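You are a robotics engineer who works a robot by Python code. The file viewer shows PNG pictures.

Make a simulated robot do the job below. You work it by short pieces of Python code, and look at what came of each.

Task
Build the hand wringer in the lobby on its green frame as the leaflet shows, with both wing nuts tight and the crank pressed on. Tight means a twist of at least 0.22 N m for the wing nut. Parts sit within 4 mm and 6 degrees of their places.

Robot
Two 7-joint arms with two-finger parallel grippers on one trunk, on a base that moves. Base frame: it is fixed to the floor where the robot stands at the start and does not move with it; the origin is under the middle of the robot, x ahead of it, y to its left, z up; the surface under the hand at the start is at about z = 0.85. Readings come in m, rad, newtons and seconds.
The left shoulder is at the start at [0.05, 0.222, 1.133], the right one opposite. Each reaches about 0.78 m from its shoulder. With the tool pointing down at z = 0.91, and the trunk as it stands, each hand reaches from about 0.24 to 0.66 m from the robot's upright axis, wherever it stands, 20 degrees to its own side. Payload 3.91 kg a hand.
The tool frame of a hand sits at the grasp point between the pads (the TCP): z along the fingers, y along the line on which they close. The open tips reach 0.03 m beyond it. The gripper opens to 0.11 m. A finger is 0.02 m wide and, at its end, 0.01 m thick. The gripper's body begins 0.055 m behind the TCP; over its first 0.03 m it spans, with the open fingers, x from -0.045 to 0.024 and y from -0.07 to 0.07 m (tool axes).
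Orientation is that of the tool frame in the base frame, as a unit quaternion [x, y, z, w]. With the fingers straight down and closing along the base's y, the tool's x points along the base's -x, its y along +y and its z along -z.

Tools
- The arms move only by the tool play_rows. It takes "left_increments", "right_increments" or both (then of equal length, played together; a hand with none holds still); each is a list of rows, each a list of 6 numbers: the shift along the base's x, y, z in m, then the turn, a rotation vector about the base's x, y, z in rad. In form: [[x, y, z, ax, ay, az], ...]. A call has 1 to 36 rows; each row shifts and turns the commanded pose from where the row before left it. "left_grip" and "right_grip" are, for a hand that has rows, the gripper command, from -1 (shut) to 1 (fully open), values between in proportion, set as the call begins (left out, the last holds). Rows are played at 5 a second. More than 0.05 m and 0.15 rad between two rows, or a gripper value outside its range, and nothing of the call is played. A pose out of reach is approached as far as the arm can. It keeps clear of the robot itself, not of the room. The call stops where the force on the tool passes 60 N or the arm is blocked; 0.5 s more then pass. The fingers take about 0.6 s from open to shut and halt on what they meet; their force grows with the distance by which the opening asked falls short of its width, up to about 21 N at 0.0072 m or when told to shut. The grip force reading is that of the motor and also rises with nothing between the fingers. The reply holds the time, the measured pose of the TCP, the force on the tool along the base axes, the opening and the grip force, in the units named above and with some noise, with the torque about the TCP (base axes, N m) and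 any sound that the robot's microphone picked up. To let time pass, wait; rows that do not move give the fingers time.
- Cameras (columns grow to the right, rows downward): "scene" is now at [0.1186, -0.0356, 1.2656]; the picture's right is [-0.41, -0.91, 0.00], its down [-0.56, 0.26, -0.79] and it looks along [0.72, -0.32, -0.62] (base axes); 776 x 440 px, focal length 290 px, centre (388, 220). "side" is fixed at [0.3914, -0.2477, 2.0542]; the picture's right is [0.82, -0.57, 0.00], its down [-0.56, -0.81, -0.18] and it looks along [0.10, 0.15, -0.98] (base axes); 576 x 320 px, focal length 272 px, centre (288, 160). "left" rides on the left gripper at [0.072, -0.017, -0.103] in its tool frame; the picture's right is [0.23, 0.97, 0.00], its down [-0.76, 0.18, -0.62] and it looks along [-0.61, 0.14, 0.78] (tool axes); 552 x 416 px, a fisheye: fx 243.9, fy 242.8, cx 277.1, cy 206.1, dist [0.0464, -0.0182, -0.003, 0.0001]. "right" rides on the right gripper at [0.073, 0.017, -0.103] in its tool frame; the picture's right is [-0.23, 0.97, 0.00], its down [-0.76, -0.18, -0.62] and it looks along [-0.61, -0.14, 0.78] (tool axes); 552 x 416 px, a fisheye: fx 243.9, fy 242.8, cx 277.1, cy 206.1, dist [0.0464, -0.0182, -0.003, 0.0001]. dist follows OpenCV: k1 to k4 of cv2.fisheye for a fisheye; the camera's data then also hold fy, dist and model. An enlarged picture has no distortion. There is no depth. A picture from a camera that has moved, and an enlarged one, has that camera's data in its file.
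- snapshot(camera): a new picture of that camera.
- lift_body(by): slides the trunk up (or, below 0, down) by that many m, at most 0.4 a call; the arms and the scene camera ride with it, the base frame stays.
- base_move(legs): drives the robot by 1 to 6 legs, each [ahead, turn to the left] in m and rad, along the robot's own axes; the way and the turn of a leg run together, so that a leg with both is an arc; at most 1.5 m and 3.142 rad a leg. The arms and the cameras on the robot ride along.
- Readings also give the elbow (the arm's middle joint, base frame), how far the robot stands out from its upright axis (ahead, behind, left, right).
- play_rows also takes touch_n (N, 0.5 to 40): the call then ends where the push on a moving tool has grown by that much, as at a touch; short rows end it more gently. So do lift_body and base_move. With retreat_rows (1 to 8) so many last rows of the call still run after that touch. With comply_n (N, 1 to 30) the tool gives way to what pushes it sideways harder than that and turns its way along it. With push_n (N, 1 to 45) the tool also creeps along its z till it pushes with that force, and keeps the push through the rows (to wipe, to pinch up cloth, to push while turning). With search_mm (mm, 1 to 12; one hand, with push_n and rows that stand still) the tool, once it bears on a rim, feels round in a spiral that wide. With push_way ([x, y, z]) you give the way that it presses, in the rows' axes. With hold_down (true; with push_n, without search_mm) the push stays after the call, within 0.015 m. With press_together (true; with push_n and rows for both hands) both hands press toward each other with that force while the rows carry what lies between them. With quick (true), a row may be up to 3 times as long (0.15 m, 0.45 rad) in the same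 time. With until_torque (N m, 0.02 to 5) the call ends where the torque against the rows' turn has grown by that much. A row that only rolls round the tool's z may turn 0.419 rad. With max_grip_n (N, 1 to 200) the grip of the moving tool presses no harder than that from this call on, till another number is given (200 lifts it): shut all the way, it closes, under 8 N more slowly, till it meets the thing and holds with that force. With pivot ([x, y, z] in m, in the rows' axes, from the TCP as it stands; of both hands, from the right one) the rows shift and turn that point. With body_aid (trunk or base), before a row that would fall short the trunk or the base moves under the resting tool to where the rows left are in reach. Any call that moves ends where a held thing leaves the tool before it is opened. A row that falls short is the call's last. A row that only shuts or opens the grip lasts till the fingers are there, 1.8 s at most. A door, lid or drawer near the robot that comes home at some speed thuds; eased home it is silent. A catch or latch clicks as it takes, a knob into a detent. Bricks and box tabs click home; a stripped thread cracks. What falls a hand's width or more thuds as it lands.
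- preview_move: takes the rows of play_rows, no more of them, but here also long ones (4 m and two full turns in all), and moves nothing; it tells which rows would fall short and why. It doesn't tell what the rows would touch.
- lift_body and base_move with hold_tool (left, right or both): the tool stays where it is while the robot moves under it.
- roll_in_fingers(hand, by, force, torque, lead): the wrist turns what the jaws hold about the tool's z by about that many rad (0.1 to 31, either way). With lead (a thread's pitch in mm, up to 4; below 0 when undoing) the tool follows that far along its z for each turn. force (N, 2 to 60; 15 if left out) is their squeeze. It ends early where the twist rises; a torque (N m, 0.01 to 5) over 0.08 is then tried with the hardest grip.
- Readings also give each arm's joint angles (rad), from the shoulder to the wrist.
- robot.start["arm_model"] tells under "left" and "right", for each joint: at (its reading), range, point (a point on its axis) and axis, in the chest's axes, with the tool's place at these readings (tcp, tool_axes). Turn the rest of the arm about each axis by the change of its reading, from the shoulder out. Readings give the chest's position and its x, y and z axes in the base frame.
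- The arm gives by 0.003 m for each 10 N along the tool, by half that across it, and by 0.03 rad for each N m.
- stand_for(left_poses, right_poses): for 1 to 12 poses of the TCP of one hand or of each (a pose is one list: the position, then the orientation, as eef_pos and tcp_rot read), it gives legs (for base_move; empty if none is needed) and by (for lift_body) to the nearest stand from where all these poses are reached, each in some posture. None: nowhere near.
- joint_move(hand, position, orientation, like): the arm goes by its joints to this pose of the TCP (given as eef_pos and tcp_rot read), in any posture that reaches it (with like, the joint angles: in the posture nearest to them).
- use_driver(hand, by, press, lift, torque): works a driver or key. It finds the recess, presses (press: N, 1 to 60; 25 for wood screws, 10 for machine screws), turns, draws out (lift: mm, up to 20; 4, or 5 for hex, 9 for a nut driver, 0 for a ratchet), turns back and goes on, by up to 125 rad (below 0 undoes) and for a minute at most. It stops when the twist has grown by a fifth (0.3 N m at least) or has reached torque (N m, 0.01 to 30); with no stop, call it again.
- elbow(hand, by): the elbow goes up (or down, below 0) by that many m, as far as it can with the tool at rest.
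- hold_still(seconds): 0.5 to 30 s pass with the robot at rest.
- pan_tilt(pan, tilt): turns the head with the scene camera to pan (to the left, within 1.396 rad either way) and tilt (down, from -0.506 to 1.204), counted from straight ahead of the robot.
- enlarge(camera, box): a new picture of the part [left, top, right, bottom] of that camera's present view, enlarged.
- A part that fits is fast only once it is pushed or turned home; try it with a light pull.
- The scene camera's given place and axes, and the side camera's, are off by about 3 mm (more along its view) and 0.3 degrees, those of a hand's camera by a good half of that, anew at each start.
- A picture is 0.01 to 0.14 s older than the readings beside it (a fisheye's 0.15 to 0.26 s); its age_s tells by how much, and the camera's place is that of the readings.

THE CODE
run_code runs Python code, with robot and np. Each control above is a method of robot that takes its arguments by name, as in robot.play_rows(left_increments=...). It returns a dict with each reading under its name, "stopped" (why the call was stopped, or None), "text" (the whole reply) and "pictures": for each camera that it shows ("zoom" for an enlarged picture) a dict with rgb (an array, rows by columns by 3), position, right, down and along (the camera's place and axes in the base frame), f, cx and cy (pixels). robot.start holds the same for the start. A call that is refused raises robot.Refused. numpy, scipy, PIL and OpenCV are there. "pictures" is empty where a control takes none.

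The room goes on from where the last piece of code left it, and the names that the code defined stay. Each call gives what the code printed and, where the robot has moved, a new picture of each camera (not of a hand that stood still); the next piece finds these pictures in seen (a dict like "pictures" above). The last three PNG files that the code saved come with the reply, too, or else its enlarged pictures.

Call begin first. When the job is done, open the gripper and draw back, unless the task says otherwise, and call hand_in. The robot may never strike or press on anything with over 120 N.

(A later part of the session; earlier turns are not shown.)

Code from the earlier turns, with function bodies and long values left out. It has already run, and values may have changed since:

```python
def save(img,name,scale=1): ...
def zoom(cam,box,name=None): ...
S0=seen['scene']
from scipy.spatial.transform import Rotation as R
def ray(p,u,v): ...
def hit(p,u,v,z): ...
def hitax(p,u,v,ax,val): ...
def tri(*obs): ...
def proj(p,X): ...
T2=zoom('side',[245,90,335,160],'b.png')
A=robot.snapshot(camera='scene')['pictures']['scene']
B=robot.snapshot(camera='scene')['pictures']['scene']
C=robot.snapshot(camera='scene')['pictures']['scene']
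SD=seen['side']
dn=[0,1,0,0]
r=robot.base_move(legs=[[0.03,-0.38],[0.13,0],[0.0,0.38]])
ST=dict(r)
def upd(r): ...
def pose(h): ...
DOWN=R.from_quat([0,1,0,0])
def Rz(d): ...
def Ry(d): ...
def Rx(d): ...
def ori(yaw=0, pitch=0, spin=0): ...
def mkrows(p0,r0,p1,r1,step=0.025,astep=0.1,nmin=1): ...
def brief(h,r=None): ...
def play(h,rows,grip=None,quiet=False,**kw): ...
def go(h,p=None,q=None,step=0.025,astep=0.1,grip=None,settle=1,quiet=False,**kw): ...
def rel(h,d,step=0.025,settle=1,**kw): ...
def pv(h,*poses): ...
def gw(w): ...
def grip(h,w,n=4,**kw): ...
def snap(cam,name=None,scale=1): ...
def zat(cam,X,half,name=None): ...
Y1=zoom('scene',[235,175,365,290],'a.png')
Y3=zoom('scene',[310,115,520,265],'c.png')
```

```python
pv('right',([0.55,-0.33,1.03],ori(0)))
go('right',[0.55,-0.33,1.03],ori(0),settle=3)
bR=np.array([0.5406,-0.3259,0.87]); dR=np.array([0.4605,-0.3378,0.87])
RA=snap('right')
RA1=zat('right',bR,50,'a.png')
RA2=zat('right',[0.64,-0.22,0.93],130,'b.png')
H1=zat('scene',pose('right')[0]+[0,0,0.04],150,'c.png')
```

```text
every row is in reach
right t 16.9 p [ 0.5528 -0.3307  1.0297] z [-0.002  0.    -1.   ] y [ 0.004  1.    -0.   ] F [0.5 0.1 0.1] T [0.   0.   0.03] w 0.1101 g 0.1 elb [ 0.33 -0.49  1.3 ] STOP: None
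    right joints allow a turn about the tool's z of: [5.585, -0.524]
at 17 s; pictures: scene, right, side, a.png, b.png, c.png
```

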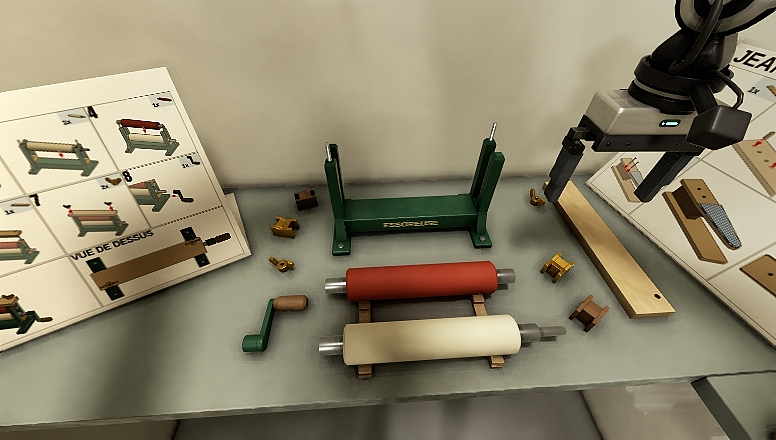

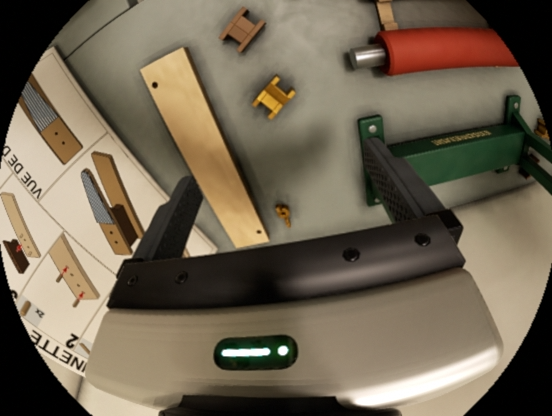

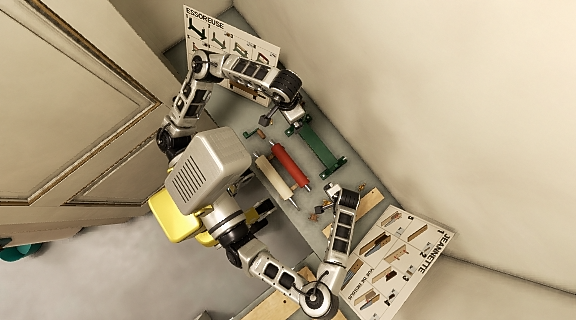

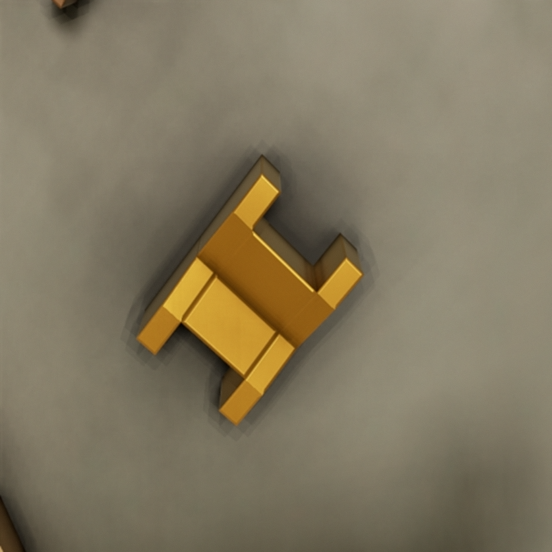

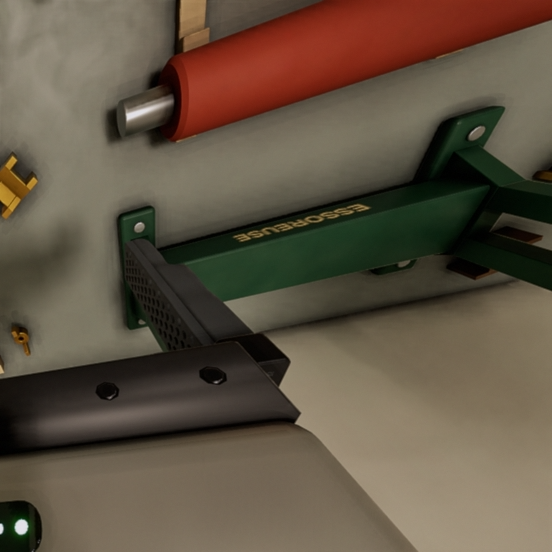

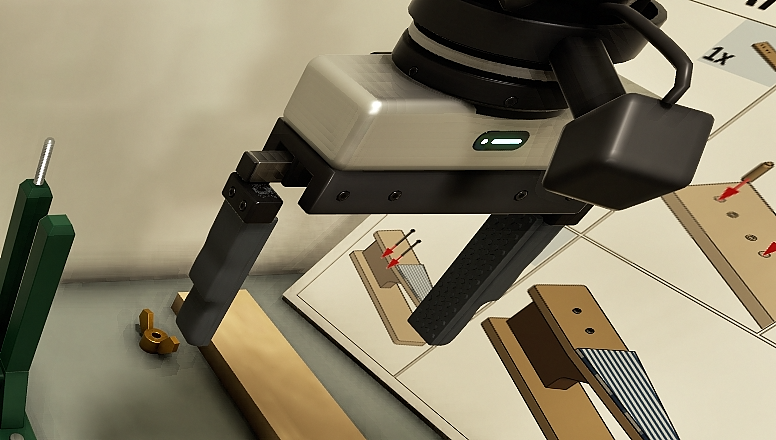

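```python
go('right',[0.62,-0.33,1.00],ori(0),settle=3)
RB1=zat('right',bR,50,'a.png')
go('right',[0.62,-0.33,1.10],ori(0),settle=0,quiet=True)
go('right',[0.64,-0.22,1.10],ori(0),settle=3)
RC=zat('right',[0.655,-0.217,1.02],70,'b.png')
go('right',[0.71,-0.22,1.10],ori(0),settle=3)
RD=zat('right',[0.655,-0.217,1.0],70,'c.png')
```

```text
right t 18.2 p [ 0.6207 -0.3297  1.001 ] z [ 0.  0. -1.] y [-0.006  1.     0.   ] F [-0.6  0.1 -0.3] T [ 0.02 -0.03 -0.03] w 0.1101 g 0.0 elb [ 0.38 -0.47  1.28] STOP: None
    right joints allow a turn about the tool's z of: [5.585, -0.524]
right t 20.9 p [ 0.638  -0.2246  1.1023] z [ 0.002 -0.006 -1.   ] y [ 0.006  1.    -0.006] F [0.3 0.2 1.3] T [-0.01  0.04  0.02] w 0.1101 g 0.0 elb [ 0.43 -0.42  1.23] STOP: None
    right hand out of reach, approached as far as the arm can: row 5 (row 5: joint 1, 2 at its end (1 is at the shoulder); short by 0.004 m and 0.0 rad) | right joints allow a turn about the tool's z of: [5.236, -0.698]
right t 21.2 p [ 0.6387 -0.2239  1.1007] z [ 0.002 -0.004 -1.   ] y [ 0.004  1.    -0.004] F [ 0.3 -0.2  0.3] T [-0.02 -0.02  0.03] w 0.1101 g 0.1 elb [ 0.43 -0.42  1.23] STOP: None
    right hand out of reach, approached as far as the arm can: row 1 (row 1: joint 1, 2 at its end (1 is at the shoulder); short by 0.023 m and 0.0 rad) | right joints allow a turn about the tool's z of: [5.236, -0.698]
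at 21 s; pictures: scene, right, side, a.png, b.png, c.png
```

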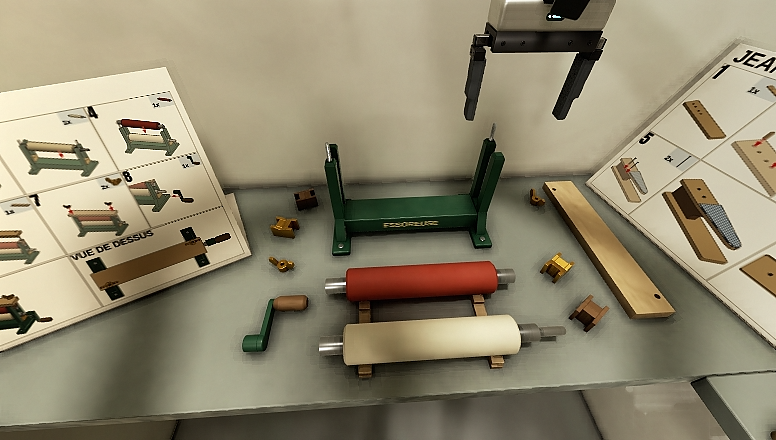

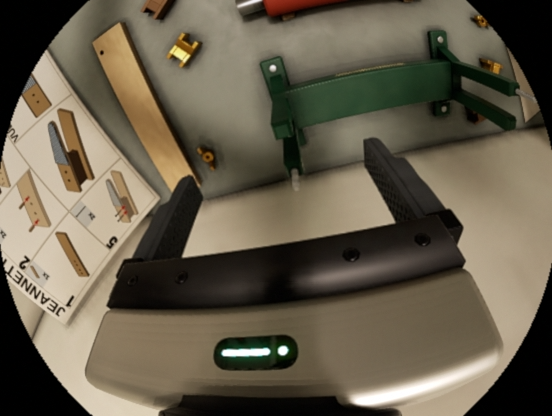

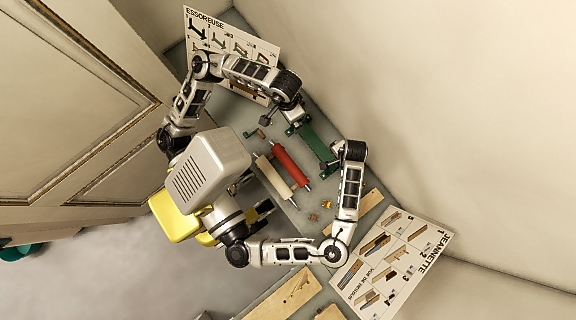

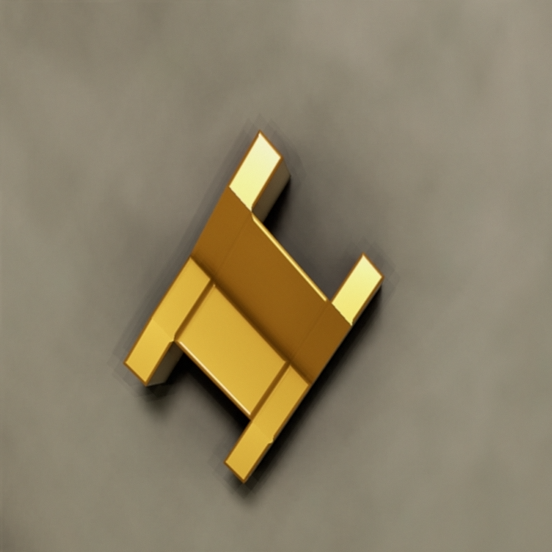

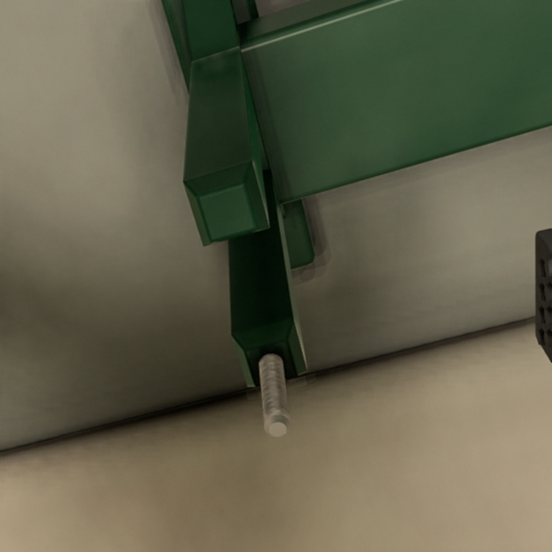

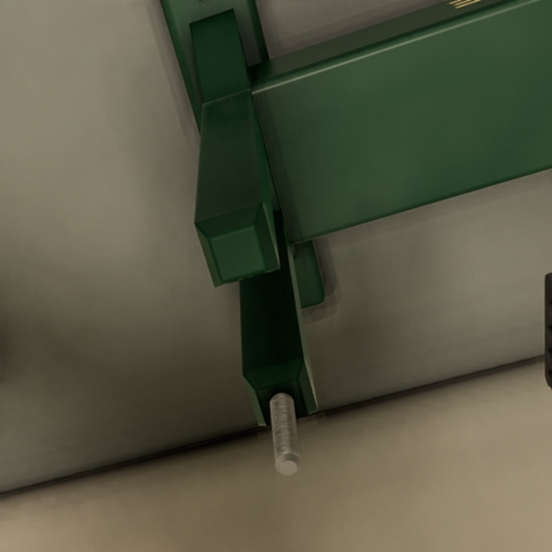

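```python
AM=robot.start['arm_model']
def fk(h,q,full=False):
    m=AM[h];T=np.eye(4);pts=[]
    for i in range(7):
        a=np.array(m['axis'][i]);a=a/np.linalg.norm(a);p=np.array(m['point'][i])
        pts.append(T[:3,:3]@p+T[:3,3])
        Rm=R.from_rotvec(a*(q[i]-m['at'][i])).as_matrix();Ti=np.eye(4);Ti[:3,:3]=Rm;Ti[:3,3]=p-Rm@p
        T=T@Ti
    P=T[:3,:3]@np.array(m['tcp'])+T[:3,3];Q=T[:3,:3]@np.array(m['tool_axes']).T
    C0=np.array(ST['chest position']);CA=np.array(ST['chest axes']).T
    P=C0+CA@P;Q=R.from_matrix(CA@Q)
    if full: return P,Q,np.array([C0+CA@x for x in pts])
    return P,Q
from scipy.optimize import least_squares
def ik(h,p,q,seed,wc=0.002):
    rg=np.array(AM[h]['range']);seed=np.clip(seed,rg[:,0]+1e-3,rg[:,1]-1e-3)
    def f(x):
        P,Q=fk(h,x);return np.r_[P-p,0.2*(Q*q.inv()).as_rotvec(),wc*(x-seed)]
    s=least_squares(f,seed,bounds=(rg[:,0],rg[:,1]))
    return s.x,np.linalg.norm(s.fun[:6])
def J(h): return np.array(ST[h+'_joint angles'])
print(J('right'),fk('right',J('right'))[0],pose('right')[0])
go('right',[0.52,-0.33,1.17],ori(0),settle=1)
print(J('right'))
r=upd(robot.lift_body(by=0.08));brief('right',r);brief('left');print(ST['chest position'],J('right'),J('left'))
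p,q=pose('right')
for seed in ([2.2,0.6,1.2,1.4,1.0,1.9,-1.0],[2.0,0.8,1.2,1.4,1.0,1.9,2.0],[2.6,0.9,-2.2,1.5,-0.7,1.9,-2.6],[2.2,0.6,1.2,1.4,-2.0,-1.9,-1.0],[2.2,0.6,-1.2,1.4,-1.0,1.9,-1.0]):
    x,e=ik('right',p,q,np.array(seed));print(x,e,fk('right',x,True)[2][3])
```

```text
[-1.161  2.562  1.466  1.414 -1.253  1.747 -2.297] [ 0.6374 -0.2255  1.0991] [ 0.6387 -0.2239  1.1007]
right t 23.2 p [ 0.5177 -0.3287  1.1719] z [-0.     0.002 -1.   ] y [-0.004  1.     0.002] F [ 0.5 -0.3 -0.8] T [0.   0.02 0.03] w 0.1101 g 0.0 elb [ 0.31 -0.51  1.28] STOP: None
    right joints allow a turn about the tool's z of: [5.76, -0.698]
[-0.641  2.166  1.159  1.789 -0.998  1.836 -2.363]
right t 24.7 p [ 0.5179 -0.3292  1.2502] z [ 0.  0. -1.] y [-0.004  1.     0.   ] F [-0.7 -0.1  0.2] T [ 0.01  0.   -0.03] w 0.1101 g 0.0 elb [ 0.31 -0.51  1.36] STOP: None
left t 24.7 p [ 0.5489 -0.0106  1.3335] z [ 0.  0. -1.] y [0.002 1.    0.   ] F [ 0.4 -0.5 -0.2] T [-0.01  0.01  0.02] w 0.11 g 0.0 elb [0.43 0.22 1.39] STOP: None
[0.1468, -0.0529, 1.2134] [-0.641  2.166  1.155  1.791 -0.998  1.834 -2.363] [ 2.215  0.234 -1.438  1.229 -1.026  2.009 -1.977]
[ 2.8923 -0.4014  2.5656  1.7893  0.48    1.3769  2.5086] 0.0005163900318737512 [ 0.2814 -0.1692  1.4789]
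[ 2.8922 -0.4014  2.5656  1.7891  0.4799  1.3771  2.509 ] 0.0005101078895046145 [ 0.2814 -0.1692  1.4789]
[ 2.673   0.9142 -2.2204  1.7912 -0.924   1.735  -2.433 ] 1.4002772389900906e-05 [ 0.294  -0.5016  1.3813]
[ 2.8923 -0.4014  2.5656  1.7899 -2.6616 -1.3762 -0.633 ] 0.0005094090410677704 [ 0.2814 -0.1692  1.4789]
[ 2.1545  1.0099 -1.5317  1.7915 -1.1199  2.0071 -2.2593] 3.6952099074964536e-05 [ 0.3412 -0.5171  1.3106]
at 25 s; pictures: scene, right, left, side
```

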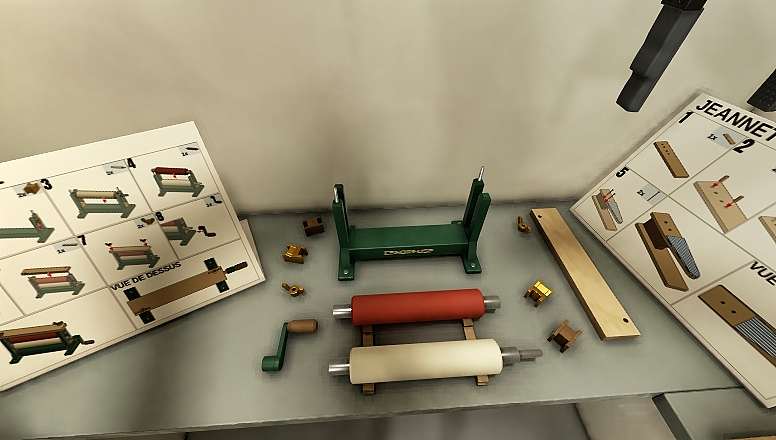

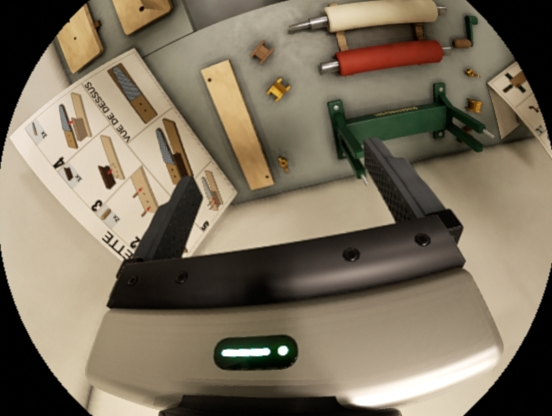

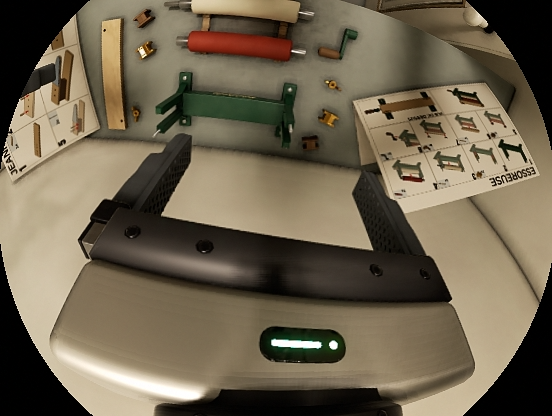

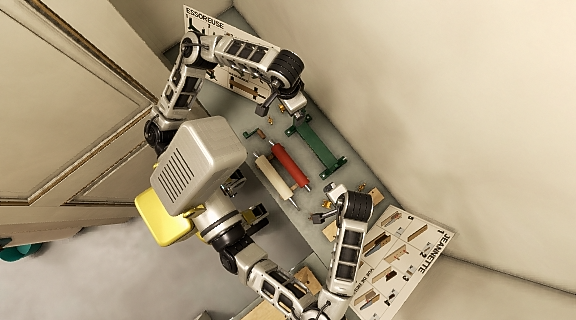

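```python
x,e=ik('right',p,q,np.array([2.45,0.95,-1.9,1.79,-1.0,1.85,-2.35]));print(x,e)
q0=J('right')
for s in np.linspace(0,1,11):
    P,Q,pts=fk('right',q0+(x-q0)*s,True);print(round(s,1),P.round(3),'elb',pts[3].round(3),'wr',pts[5].round(3))
```

```text
[ 2.4505  0.9849 -1.9162  1.7913 -1.0214  1.8605 -2.3452] 7.46553336643777e-07
0.0 [ 0.517 -0.33   1.249] elb [ 0.311 -0.512  1.354] wr [ 0.518 -0.33   1.439]
0.1 [ 0.499 -0.392  1.26 ] elb [ 0.257 -0.533  1.351] wr [ 0.491 -0.397  1.45 ]
0.2 [ 0.477 -0.439  1.255] elb [ 0.215 -0.55   1.327] wr [ 0.463 -0.459  1.444]
0.3 [ 0.463 -0.464  1.237] elb [ 0.193 -0.563  1.291] wr [ 0.444 -0.506  1.421]
0.4 [ 0.463 -0.466  1.214] elb [ 0.192 -0.571  1.254] wr [ 0.443 -0.531  1.391]
0.5 [ 0.475 -0.448  1.197] elb [ 0.211 -0.573  1.224] wr [ 0.459 -0.531  1.367]
0.6 [ 0.492 -0.416  1.19 ] elb [ 0.244 -0.57   1.212] wr [ 0.485 -0.507  1.357]
0.7 [ 0.507 -0.379  1.195] elb [ 0.28  -0.561  1.22 ] wr [ 0.511 -0.465  1.365]
0.8 [ 0.516 -0.347  1.208] elb [ 0.31  -0.549  1.25 ] wr [ 0.526 -0.414  1.386]
0.9 [ 0.52  -0.329  1.226] elb [ 0.324 -0.532  1.295] wr [ 0.528 -0.366  1.412]
1.0 [ 0.518 -0.329  1.25 ] elb [ 0.315 -0.513  1.348] wr [ 0.518 -0.329  1.44 ]
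at 25 s; pictures: none, as the robot has not moved
```

```python
r=upd(robot.joint_move(hand='right',position=list(map(float,p)),orientation=list(map(float,q.as_quat())),like=list(map(float,x))));brief('right',r);print(J('right'))
pv('right',([0.70,-0.24,1.11],ori(0)))
```

```text
right t 31.0 p [ 0.5176 -0.329   1.2508] z [-0.     0.002 -1.   ] y [-0.006  1.     0.002] F [-0.1 -0.6 -0.2] T [-0.04 -0.03  0.  ] w 0.1101 g 0.0 elb [ 0.31 -0.51  1.35] STOP: None
[ 2.489  0.977 -1.962  1.789 -1.002  1.845 -2.358]
every row is in reach
at 31 s; pictures: scene, side
```

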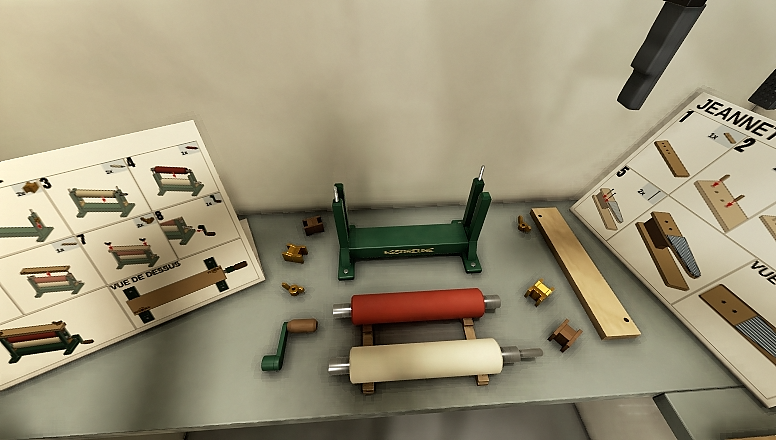

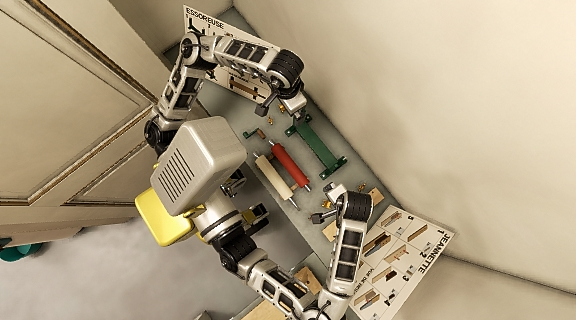

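```python
go('right',[0.69,-0.22,1.10],ori(0),settle=3)
RD=zat('right',[0.655,-0.217,1.01],60,'a.png')
go('right',[0.66,-0.22,1.10],ori(-88),settle=3,astep=0.14)
RE=zat('right',[0.655,-0.217,1.01],60,'b.png')
RE2=snap('right')
go('right',[0.62,-0.22,1.10],ori(-60),settle=3,astep=0.14)
RF=zat('right',[0.655,-0.217,1.01],60,'c.png')
print(J('right'))
```

```text
right t 34.0 p [ 0.6893 -0.2183  1.0996] z [-0.004 -0.002 -1.   ] y [-0.     1.    -0.002] F [ 0.1  0.3 -0.2] T [ 0.   -0.02 -0.03] w 0.1101 g 0.1 elb [ 0.45 -0.38  1.31] STOP: None
    right joints allow a turn about the tool's z of: [5.585, -0.524]
right t 36.8 p [ 0.6615 -0.2241  1.0983] z [-0.001 -0.001 -1.   ] y [ 1.     0.03  -0.001] F [-0.4  0.5  0.3] T [-0.05  0.01  0.  ] w 0.1101 g 0.2 elb [ 0.44 -0.4   1.34] STOP: None
    right joints allow a turn about the tool's z of: [4.014, -2.094]
right t 38.3 p [ 0.618  -0.2174  1.1021] z [ 0.005 -0.003 -1.   ] y [0.862 0.506 0.003] F [ 0.4 -0.3  0. ] T [-0.02  0.03  0.02] w 0.1101 g 0.0 elb [ 0.42 -0.42  1.34] STOP: None
    right joints allow a turn about the tool's z of: [4.363, -1.745]
[ 2.128  0.571 -2.1    1.616 -1.112  1.368 -1.23 ]
at 38 s; pictures: scene, right, side, a.png, b.png, c.png
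```

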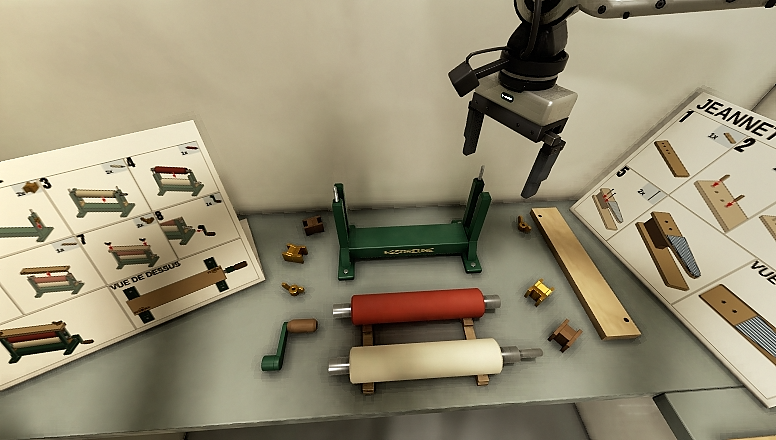

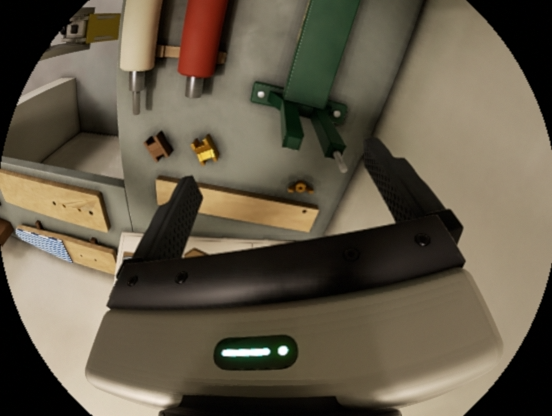

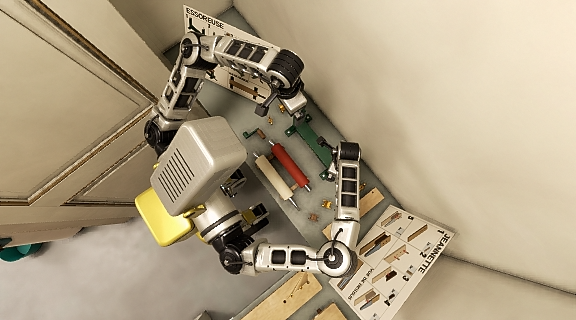

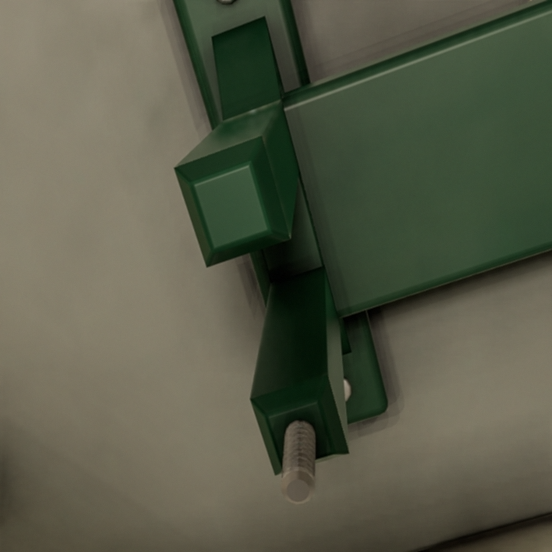

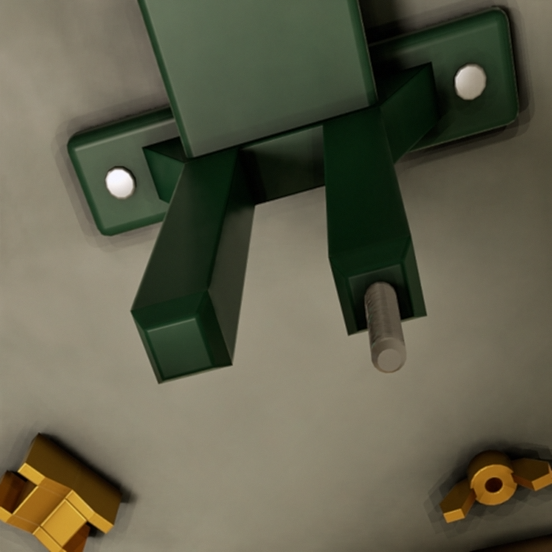

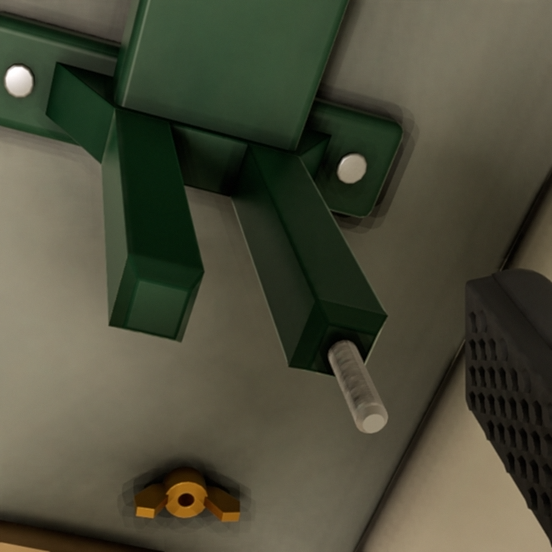

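```python
F={}
F['Ffo']=[(RD,175,167),(RE,159,383),(RF,109,325),(RC,183,181)]
F['Ffi']=[(RD,263,137),(RE,132,312),(RF,126,255),(RC,256,160)]
F['Fbi']=[(RD,291,238),(RE,208,287),(RF,203,272),(RC,270,228)]
F['Fbo']=[(RD,207,266),(RE,233,365),(RF,182,341),(RC,204,246)]
F['Bfo']=[(RD,251,399),(RE,348,335),(RF,289,366)]
F['Bfi']=[(RD,328,373),(RE,329,256),(RF,317,299)]
F['Bbi']=[(RD,348,453),(RE,411,235),(RF,387,316)]
F['Bbo']=[(RD,276,476),(RE,426,316)]
F['stud']=[(RC,276,429),(RD,297,488),(RE,389,358),(RF,373,423)]
F['floorib']=[(RE,323,125),(RF,247,142),(RD,324,266)]
F['floorob']=[(RE,326,187),(RF,233,197),(RD,272,283)]
F['scrF']=[(RE,120,183),(RF,19,81),(Y3,586,362)]
F['scrB']=[(RE,470,82),(RF,351,168)]
F['nut']=[(RE,493,485),(RF,186,499),(Y3,744,244)]
F['b1']=[(RA1,262,175),(RB1,260,130)]
F['b2']=[(RA1,362,274),(RB1,384,277)]
F['b3']=[(RA1,237,423),(RB1,244,483)]
F['b4']=[(RA1,137,340),(RB1,125,361)]
P={}
for k,o in F.items():
    P[k],e=tri(*o);print(k,P[k],e)
```

```text
Ffo [ 0.6285 -0.2297  1.0124] [0.0019, 0.0008, 0.0011, 0.0009]
Ffi [ 0.6276 -0.2141  1.0136] [0.002, 0.0004, 0.0017, 0.0006]
Fbi [ 0.643  -0.2133  1.0127] [0.0018, 0.0011, 0.0015, 0.0008]
Fbo [ 0.644  -0.2288  1.0126] [0.0017, 0.0007, 0.001, 0.0008]
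Bfo [ 0.6671 -0.2263  1.0151] [0.0013, 0.0007, 0.0015]
Bfi [ 0.6662 -0.2111  1.0149] [0.001, 0.0008, 0.0015]
Bbi [ 0.6815 -0.2105  1.0146] [0.0013, 0.0008, 0.0015]
Bbo [ 0.6824 -0.2243  1.0176] [0.0006, 0.0006]
stud [ 0.6746 -0.2193  1.0456] [0.0011, 0.0015, 0.0011, 0.001]
floorib [ 0.6661 -0.2114  0.9091] [0.0004, 0.0018, 0.0017]
floorob [ 0.6651 -0.2245  0.9194] [0.0011, 0.001, 0.0018]
scrF [ 0.5999 -0.2233  0.8667] [0.0007, 0.0022, 0.0028]
scrB [ 0.7095 -0.2181  0.8669] [0.0009, 0.0009]
nut [ 0.704  -0.3539  0.8688] [0.0003, 0.0016, 0.0017]
b1 [ 0.5179 -0.3236  0.875 ] [0.0001, 0.0001]
b2 [ 0.5397 -0.3081  0.8735] [0.0001, 0.0001]
b3 [ 0.5628 -0.3401  0.8728] [0.0003, 0.0003]
b4 [ 0.5406 -0.3552  0.8764] [0.0001, 0.0001]
at 38 s; pictures: none, as the robot has not moved
```

```python
def camR(p): return np.array([p['right'],p['down'],p['along']]).T
print(camR(RF),camR(snap('right')),RF['f'],RF['cx'],RF['cy'])
def corr(p,c):
    q=dict(p);M=camR(p);q['position']=np.array(p['position'])+M@c[:3]
    M2=M@R.from_rotvec(c[3:]).as_matrix();q['right'],q['down'],q['along']=M2.T;return q
def camname(p):
    for n in('hand',): 
        if n in p: return p[n]
    return None
def bundle(Fs,camof,c0={}):
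    keys=list(Fs);pics=[]
    for k in keys:
        for p,u,v in Fs[k]:
            if not any(p is x for x in pics): pics.append(p)
    cams=sorted(set(camof(p) for p in pics))
    X0=np.array([tri(*Fs[k])[0] for k in keys])
    nc=len(cams);npc=len(pics)
    def f(x):
        C=x[:6*nc].reshape(nc,6);D=x[6*nc:6*nc+6*npc].reshape(npc,6);X=x[6*nc+6*npc:].reshape(-1,3)
        cp=[corr(p,C[cams.index(camof(p))]+D[i]) for i,p in enumerate(pics)]
        res=[]
        for j,k in enumerate(keys):
            for p,u,v in Fs[k]:
                i=[id(a) for a in pics].index(id(p));res+=list((proj(cp[i],X[j])[0]-[u,v])/1.5)
        for i,cn in enumerate(cams):
            s=1 if cn in('left','right') else 1.8
            res+=list(C[i,:3]/(0.0015*s))+list(C[i,3:]/(0.003*s))
        res+=list((D[:,:3]/0.0003).ravel())+list((D[:,3:]/0.001).ravel())
        return np.array(res)
    s=least_squares(f,np.r_[np.zeros(6*nc+6*npc),X0.ravel()],x_scale=0.001,loss='soft_l1')
    x=s.x;C=x[:6*nc].reshape(nc,6);X=x[6*nc+6*npc:].reshape(-1,3)
    cov=np.linalg.inv(s.jac.T@s.jac)
    print('rms',np.sqrt(np.mean(s.fun**2)))
    for i,cn in enumerate(cams): print(cn,C[i],'sd',np.sqrt(np.diag(cov)[6*i:6*i+6]))
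    print('per-pic',x[6*nc:6*nc+6*npc].reshape(npc,6))
    return dict(zip(cams,C)),dict(zip(keys,X))
LEFTP=[]
def camof(p):
    if p['rgb'].shape[1]==776: return 'scene'
    if p['rgb'].shape[1]==576: return 'side'
    return p.get('hand','right')
CAL,P=bundle(F,camof)
for k in P: print(k,P[k])
```

```text
[[ 0.9556  0.2286  0.1858]
 [ 0.2946 -0.7453 -0.5982]
 [ 0.0017  0.6263 -0.7796]] [[ 0.9556  0.2286  0.1858]
 [ 0.2946 -0.7453 -0.5982]
 [ 0.0017  0.6263 -0.7796]] 1005.2 88.3 574.1
rms 0.6467200344277808
right [ 0.0004 -0.0007 -0.0013  0.004   0.0017 -0.0007] sd [0.0006 0.0014 0.0017 0.0037 0.0026 0.0027]
scene [ 0.0008  0.0015  0.0002 -0.0048  0.0007  0.0016] sd [0.0022 0.0029 0.0026 0.006  0.0037 0.0055]
per-pic [[-0.0008 -0.     -0.0001  0.0004 -0.0004 -0.0003]
 [ 0.0001  0.0002  0.     -0.0001  0.0001  0.0002]
 [ 0.     -0.001  -0.0001  0.0003  0.     -0.0001]
 [ 0.0003  0.0001  0.0001 -0.0003  0.0006 -0.    ]
 [ 0.      0.      0.     -0.0001  0.      0.0001]
 [-0.0001  0.      0.     -0.0001 -0.0003 -0.0001]
 [ 0.0001 -0.     -0.      0.0001  0.0002  0.0001]]
Ffo [ 0.6282 -0.2294  1.0079]
Ffi [ 0.6273 -0.2134  1.0091]
Fbi [ 0.643  -0.2125  1.0081]
Fbo [ 0.644  -0.2284  1.0079]
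Bfo [ 0.668  -0.2266  1.0086]
Bfi [ 0.667  -0.2109  1.0084]
Bbi [ 0.6828 -0.2103  1.008 ]
Bbo [ 0.6836 -0.2255  1.0096]
stud [ 0.6753 -0.2186  1.0419]
floorib [ 0.667  -0.2111  0.8975]
floorob [ 0.6659 -0.2245  0.9092]
scrF [ 0.5995 -0.2232  0.8604]
scrB [ 0.7119 -0.2167  0.8585]
nut [ 0.7067 -0.3575  0.859 ]
b1 [ 0.5157 -0.3225  0.8752]
b2 [ 0.5375 -0.3069  0.8735]
b3 [ 0.5608 -0.339   0.8724]
b4 [ 0.5385 -0.3541  0.8764]
at 38 s; pictures: none, as the robot has not moved
```

```python
_zat=zat
def zat(cam,X,half,name=None):
    p=_zat(cam,X,half,name);p['hand']=cam;return p
def fine(h,p,q,tol=0.0007,n=3,**kw):
    for i in range(n):
        p0,r0=pose(h)
        if np.linalg.norm(p-p0)<tol and (q*r0.inv()).magnitude()<0.006: break
        r=go(h,p,q,settle=3,quiet=True,**kw)
        if r['stopped']: break
    brief(h)
go('right',[0.55,-0.33,1.15],ori(-30),settle=0)
go('left',[0.63,0.03,1.11],ori(0),settle=5)
LC=zat('left',[0.643,0.03,1.01],60,'a.png')
go('left',[0.69,0.03,1.11],ori(0),settle=5)
LD=zat('left',[0.643,0.03,1.01],60,'b.png')
go('left',[0.64,0.03,1.11],ori(70),settle=5,astep=0.14)
LE=zat('left',[0.643,0.03,1.01],60,'c.png')
print(J('left'))
```

```text
right t 40.0 p [ 0.5498 -0.3321  1.1499] z [ 0.001  0.002 -1.   ] y [0.504 0.864 0.002] F [0.  0.1 0.3] T [ 0.01  0.01 -0.03] w 0.1101 g 0.1 elb [ 0.33 -0.52  1.32] STOP: None
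    right joints allow a turn about the tool's z of: [4.887, -1.222]
left t 43.0 p [0.6298 0.0345 1.1154] z [ 0.  0. -1.] y [0.002 1.    0.   ] F [-0.8  0.7  1. ] T [-0.06 -0.02  0.01] w 0.11 g 0.0 elb [0.46 0.27 1.3 ] STOP: None
    left joints allow a turn about the tool's z of: [0.873, -5.411]
left t 44.7 p [0.689  0.0285 1.1075] z [ 0.  0. -1.] y [0.002 1.    0.   ] F [-0.7 -0.3  0.7] T [0.01 0.02 0.01] w 0.11 g 0.0 elb [0.48 0.23 1.29] STOP: None
    left joints allow a turn about the tool's z of: [0.698, -5.585]
left t 47.6 p [0.6418 0.0305 1.1068] z [ 0.001 -0.002 -1.   ] y [-0.94   0.341 -0.002] F [ 0.   0.9 -0.7] T [ 0.    0.01 -0.01] w 0.11 g 0.1 elb [0.47 0.26 1.31] STOP: None
    left joints allow a turn about the tool's z of: [2.094, -4.189]
[ 1.944  0.372 -1.848  1.412 -1.204  1.497 -0.937]
at 48 s; pictures: scene, right, left, side, a.png, b.png, c.png
```

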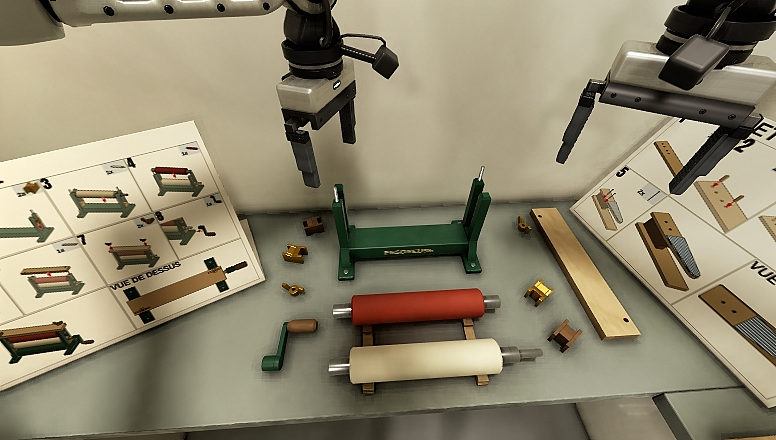

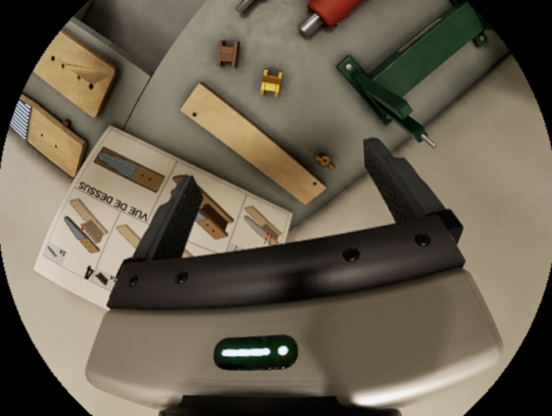

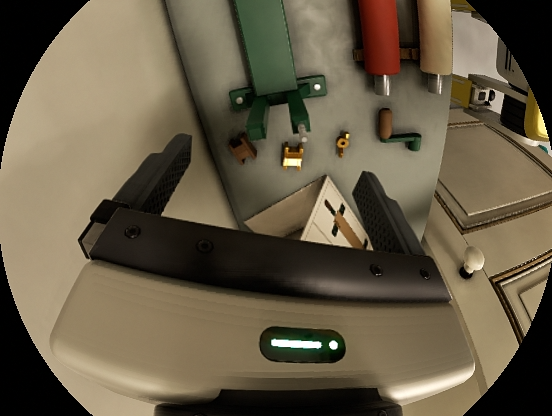

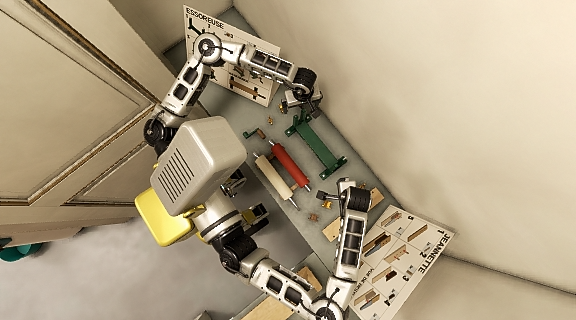

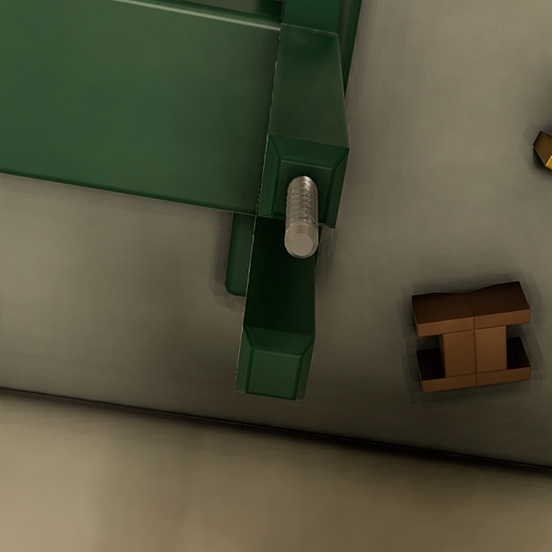

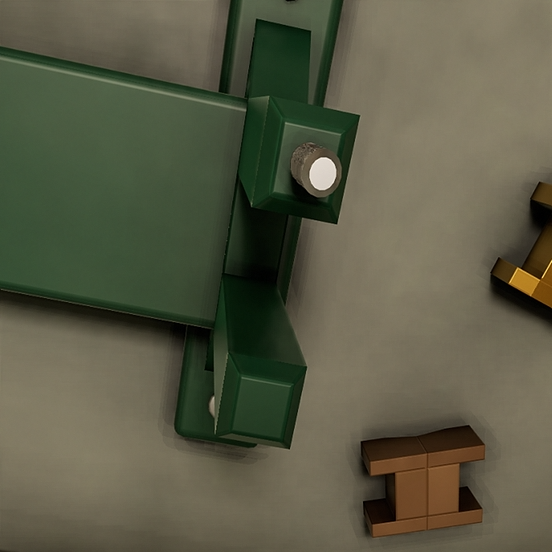

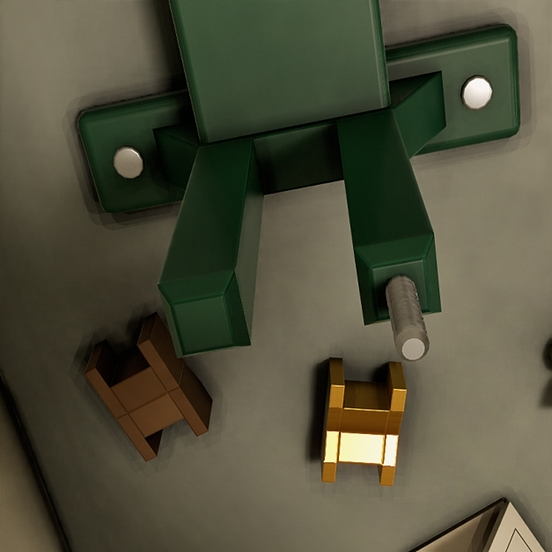

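```python
G={}
G['LFfi']=[(LD,269,96),(LC,268,135),(LE,433,232)]
G['LFfo']=[(LD,360,114),(LC,349,148),(LE,441,312)]
G['LFbo']=[(LD,337,224),(LC,335,227),(LE,365,325)]
G['LFbi']=[(LD,249,207),(LC,256,215),(LE,355,250)]
G['LBfi']=[(LD,228,352),(LC,243,327),(LE,236,270)]
G['LBfo']=[(LD,307,366),(LC,315,335),(LE,251,345)]
G['LBbo']=[(LD,290,449),(LC,304,400),(LE,178,358)]
G['LBbi']=[(LD,216,434),(LC,235,391),(LE,158,286)]
G['Lstud']=[(LD,323,173),(LC,301,243),(LE,413,349)]
G['Lscr']=[(LE,477,92),(Y3,170,383),(Y1,544,270)]
G['Lfl1']=[(LE,253,139),(LD,224,274)]
G['Lfl2']=[(LE,262,194),(LD,276,285)]
G['d1']=[(LD,369,461),(LC,416,324),(LE,136,346)]
G['d2']=[(LD,485,446),(LC,531,309),(LE,196,437)]
G['d3']=[(LD,483,521),(LC,531,378),(LE,146,461)]
G['d4']=[(LD,372,537),(LC,422,392),(LE,85,374)]
for k,o in G.items(): print(k,*tri(*o))
CAL,P=bundle({**F,**G},camof)
for k in P: print(k,P[k])
LE2=zat('left',[0.63,0.135,0.87],45,'a.png')
zat('scene',pose('left')[0]+[0,-0.02,0.07],180,'b.png');
```

```text
LFfi [0.6122 0.0216 1.011 ] [0.0002, 0.0003, 0.0005]
LFfo [0.611  0.0373 1.0113] [0.0002, 0.0002, 0.0003]
LFbo [0.6266 0.0384 1.0108] [0.0002, 0.0002, 0.0004]
LFbi [0.6274 0.0224 1.0125] [0.0004, 0.0001, 0.0003]
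LBfi [0.651  0.024  1.0121] [0.0002, 0.0004, 0.0006]
LBfo [0.6502 0.0398 1.0107] [0.0002, 0.0001, 0.0003]
LBbo [0.6658 0.0408 1.0109] [0.0002, 0.0002, 0.0004]
LBbi [0.6665 0.0252 1.0118] [0.0003, 0.0003, 0.0003]
Lstud [0.6193 0.0301 1.0446] [0.0002, 0.0001, 0.0003]
Lscr [0.5836 0.0269 0.8676] [0.0002, 0.0002, 0.0]
Lfl1 [0.6515 0.0248 0.8998] [0.0003, 0.0003]
Lfl2 [0.6511 0.0404 0.8973] [0.0003, 0.0003]
d1 [0.6999 0.0892 0.8744] [0.002, 0.0011, 0.003]
d2 [0.6865 0.1279 0.8712] [0.0018, 0.0009, 0.0026]
d3 [0.7085 0.135  0.8761] [0.0005, 0.0005, 0.0005]
d4 [0.7219 0.0972 0.8787] [0.0002, 0.0002, 0.0003]
rms 0.8464384649306035
left [-0.0009 -0.0002  0.      0.0001  0.0014  0.0008] sd [0.0006 0.0011 0.0013 0.0024 0.0025 0.0027]
right [ 0.0004 -0.0008 -0.0012  0.0044  0.0017 -0.0007] sd [0.0006 0.0014 0.0017 0.0037 0.0026 0.0027]
scene [ 0.0003  0.0015 -0.0007 -0.0049  0.0002  0.0021] sd [0.002  0.0029 0.0022 0.006  0.0035 0.0056]
per-pic [[-0.0007 -0.     -0.0001  0.0004 -0.0004 -0.0003]
 [ 0.0001  0.0002  0.     -0.0001  0.0001  0.0002]
 [ 0.     -0.001  -0.0001  0.0003  0.0001 -0.0001]
 [ 0.0003  0.0001  0.0001 -0.0003  0.0006 -0.    ]
 [ 0.      0.     -0.     -0.0001  0.0001  0.0001]
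 [-0.0001  0.      0.     -0.0001 -0.0003 -0.0001]
 [ 0.0001 -0.     -0.      0.0001  0.0002  0.0001]
 [-0.0001  0.     -0.     -0.0003 -0.0002  0.0002]
 [ 0.     -0.     -0.      0.0001  0.0001  0.    ]
 [-0.     -0.      0.      0.0002  0.0003 -0.0001]
 [-0.      0.     -0.     -0.     -0.0001  0.    ]]
Ffo [ 0.6282 -0.2293  1.0076]
Ffi [ 0.6272 -0.2134  1.0089]
Fbi [ 0.643  -0.2124  1.0079]
Fbo [ 0.644  -0.2283  1.0077]
Bfo [ 0.668  -0.2266  1.0083]
Bfi [ 0.667  -0.2109  1.0081]
Bbi [ 0.6828 -0.2102  1.0077]
Bbo [ 0.6836 -0.2255  1.0093]
stud [ 0.6753 -0.2186  1.0417]
floorib [ 0.667  -0.2111  0.8971]
floorob [ 0.666  -0.2244  0.9088]
scrF [ 0.5995 -0.223   0.8602]
scrB [ 0.7119 -0.2166  0.8581]
nut [ 0.7067 -0.3574  0.8588]
b1 [ 0.5157 -0.3225  0.875 ]
b2 [ 0.5374 -0.3069  0.8733]
b3 [ 0.5607 -0.339   0.8722]
b4 [ 0.5384 -0.3541  0.8762]
LFfi [0.6123 0.0212 1.0107]
LFfo [0.6112 0.0369 1.011 ]
LFbo [0.6268 0.038  1.0104]
LFbi [0.6276 0.0219 1.0122]
LBfi [0.6512 0.0236 1.0117]
LBfo [0.6504 0.0394 1.0104]
LBbo [0.6661 0.0404 1.0105]
LBbi [0.6668 0.0248 1.0114]
Lstud [0.6195 0.0296 1.0442]
Lscr [0.583  0.0274 0.8622]
Lfl1 [0.6516 0.0243 0.9005]
Lfl2 [0.6512 0.0399 0.898 ]
d1 [0.6978 0.0877 0.8777]
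d2 [0.685  0.1264 0.8734]
d3 [0.7087 0.1349 0.8754]
d4 [0.7222 0.0971 0.878 ]
at 48 s; pictures: a.png, b.png
```

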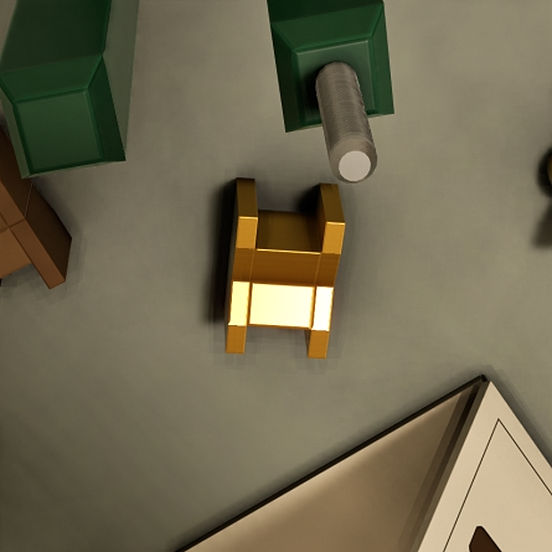

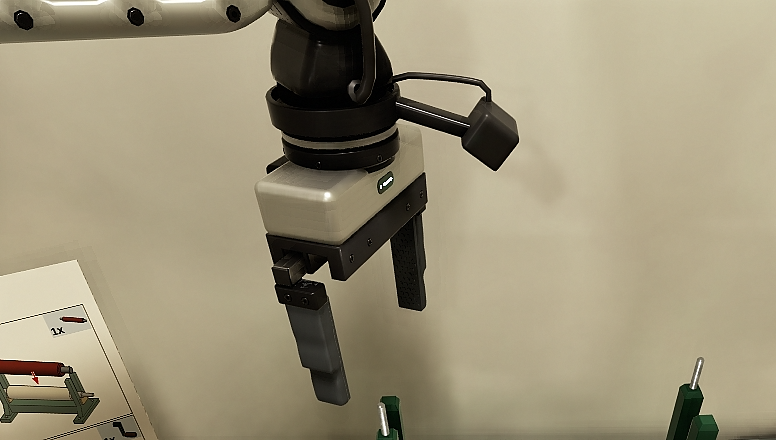

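```python
def C(p): return corr(p,CAL[camof(p)]) if camof(p) in CAL else p
def hitc(p,u,v,z): return hit(C(p),u,v,z)
def tric(*o): return tri(*[(C(p),u,v) for p,u,v in o])
print('wall',hitc(LC,0,389,.85),hitc(LC,550,467,.85),hitc(RC,0,452,.85),hitc(RC,530,320,.85))
cs=[hitc(LE2,u,v,.875) for u,v in [(237,217),(345,224),(327,358),(226,352)]]
print(np.array(cs),np.mean(cs,0)); d=cs[3]+cs[2]-cs[0]-cs[1];print(np.degrees(np.arctan2(d[1],d[0])))
print('leaf corner',hitc(LE2,484,376,.852))
S1=snap('scene')
print('leaflet top right',tri((S1,192,121),(S0,166,19),(T2 if False else SD,280,47),(A,662,50)))
print('leaflet top left',tri((SD,183,4),(A,418,23)))
print('R leaflet top left',tri((S1,702,90),(B,221,7),(robot.start['pictures']['scene'],484,63)))
print('R leaflet top right',tri((SD,413,320),(B,395,14),(robot.start['pictures']['scene'],678,97)), tri((B,395,14),(robot.start['pictures']['scene'],678,97)))
print('R leaflet bottom',hit(S1,571,209,.85),hit(B,383,158,.85))
cl=np.mean([P[k] for k in G if k[:2] in('LF','LB')],0);cr=np.mean([P[k] for k in F if k[0] in 'FB'],0)
print(cl,cr,np.linalg.norm(cl-cr),np.degrees(np.arctan2((cr-cl)[0],(cl-cr)[1])))
```

```text
wall [ 0.7719 -0.0598  0.85  ] [0.7573 0.166  0.85  ] [ 0.7902 -0.3699  0.85  ] [ 0.7755 -0.1119  0.85  ]
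[[0.6377 0.1128 0.875 ]
 [0.6107 0.118  0.875 ]
 [0.6176 0.1562 0.875 ]
 [0.6444 0.1511 0.875 ]] [0.6276 0.1345 0.875 ]
79.92962126593491
leaf corner [0.5716 0.1813 0.852 ]
leaflet top right (array([0.7086, 0.2607, 1.1148]), [0.0035, 0.0034, 0.0054, 0.0022])
leaflet top left (array([0.5051, 0.6242, 1.1157]), [0.0084, 0.0084])
R leaflet top left (array([ 0.8314, -0.6543,  1.1101]), [0.001, 0.0014, 0.0016])
R leaflet top right (array([ 0.4641, -0.7978,  1.0984]), [0.0671, 0.0311, 0.0361]) (array([ 0.4046, -0.7461,  1.1156]), [0.0, 0.0])
R leaflet bottom [ 0.7752 -0.4976  0.85  ] [ 0.3623 -0.6034  0.85  ]
[0.639  0.0308 1.011 ] [ 0.6555 -0.2196  1.0082] 0.25087757928157456 3.7542550668622834
at 48 s; pictures: none, as the robot has not moved
```

```python
YAW=3.75
V=np.array([np.cos(np.radians(YAW)),np.sin(np.radians(YAW)),0]);U=np.array([V[1],-V[0],0]);Zv=np.array([0,0,1.])
SL=np.array([0.6390,0.0308,0]);SR=np.array([0.6555,-0.2196,0]);MID=(SL+SR)/2
print('beam',tric((RE,186,158),(RF,116,104)),tric((RE,378,104),(RF,298,150)),tric((LE,200,143),(LD,213,327)))
go('left',[0.56,0.10,1.20],ori(20),settle=0)
go('right',[0.60,-0.335,0.97],ori(-54),grip=gw(0.02),settle=2)
go('right',[0.60,-0.335,0.895],ori(-54),settle=3)
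rel('right',[0,0,-0.025],step=0.002,touch_n=3)
for i in range(3): upd(robot.hold_still(seconds=0.5));brief('right')
```

```text
beam (array([ 0.6276, -0.2129,  0.8963]), [0.0007, 0.0007]) (array([ 0.6827, -0.2095,  0.8958]), [0.0003, 0.0003]) (array([0.6669, 0.0248, 0.8942]), [0.0004, 0.0004])
left t 49.9 p [0.5568 0.0976 1.2003] z [ 0.002 -0.002 -1.   ] y [-0.344  0.939 -0.002] F [-0.7  0.2  0.3] T [ 0.01 -0.01  0.  ] w 0.11 g 0.0 elb [0.41 0.34 1.33] STOP: None
    left joints allow a turn about the tool's z of: [1.396, -5.061]
right t 52.1 p [ 0.6015 -0.3349  0.9687] z [-0.004  0.    -1.   ] y [ 0.805  0.594 -0.004] F [-0.7 -0.6 -0.6] T [-0.01  0.   -0.01] w 0.0199 g 0.1 elb [ 0.39 -0.5   1.26] STOP: None
    right joints allow a turn about the tool's z of: [4.538, -1.396]
right t 53.3 p [ 0.5979 -0.3351  0.8941] z [-0.003 -0.001 -1.   ] y [ 0.812  0.584 -0.003] F [ 0.4  0.2 -0.2] T [ 0.03 -0.02  0.04] w 0.0199 g 0.1 elb [ 0.4  -0.49  1.23] STOP: None
    right joints allow a turn about the tool's z of: [4.363, -1.571]
right t 55.9 p [ 0.5982 -0.3349  0.8804] z [-0.003 -0.001 -1.   ] y [ 0.812  0.584 -0.003] F [-0.2 -0.4  0.8] T [0.   0.02 0.02] w 0.0199 g 0.0 elb [ 0.4  -0.49  1.22] STOP: stopped in row 10 (right hand): the force on the tool changed by as much as was asked; the commanded pose now lies on the row's line, as far along as the tool got
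    right joints allow a turn about the tool's z of: [4.363, -1.571] | stopped in row 10 (right hand): the force on the tool changed by as much as was asked; the commanded pose now lies on the row's line, as far along as the tool got
right t 56.4 p [ 0.5982 -0.3349  0.8804] z [-0.003 -0.001 -1.   ] y [ 0.812  0.584 -0.003] F [-0.4 -0.1  0. ] T [ 0.04  0.   -0.03] w 0.0199 g 0.1 elb [ 0.4  -0.49  1.22] STOP: None
right t 56.9 p [ 0.5983 -0.3349  0.8804] z [-0.003 -0.001 -1.   ] y [ 0.812  0.584 -0.003] F [0.3 0.4 1.5] T [ 0.01 -0.01 -0.04] w 0.0199 g 0.0 elb [ 0.4  -0.49  1.22] STOP: None
right t 57.4 p [ 0.5983 -0.3349  0.8804] z [-0.003 -0.001 -1.   ] y [ 0.812  0.584 -0.003] F [0.5 0.6 0. ] T [0.02 0.04 0.  ] w 0.0199 g 0.0 elb [ 0.4  -0.49  1.22] STOP: None
at 57 s; pictures: scene, right, left, side
```

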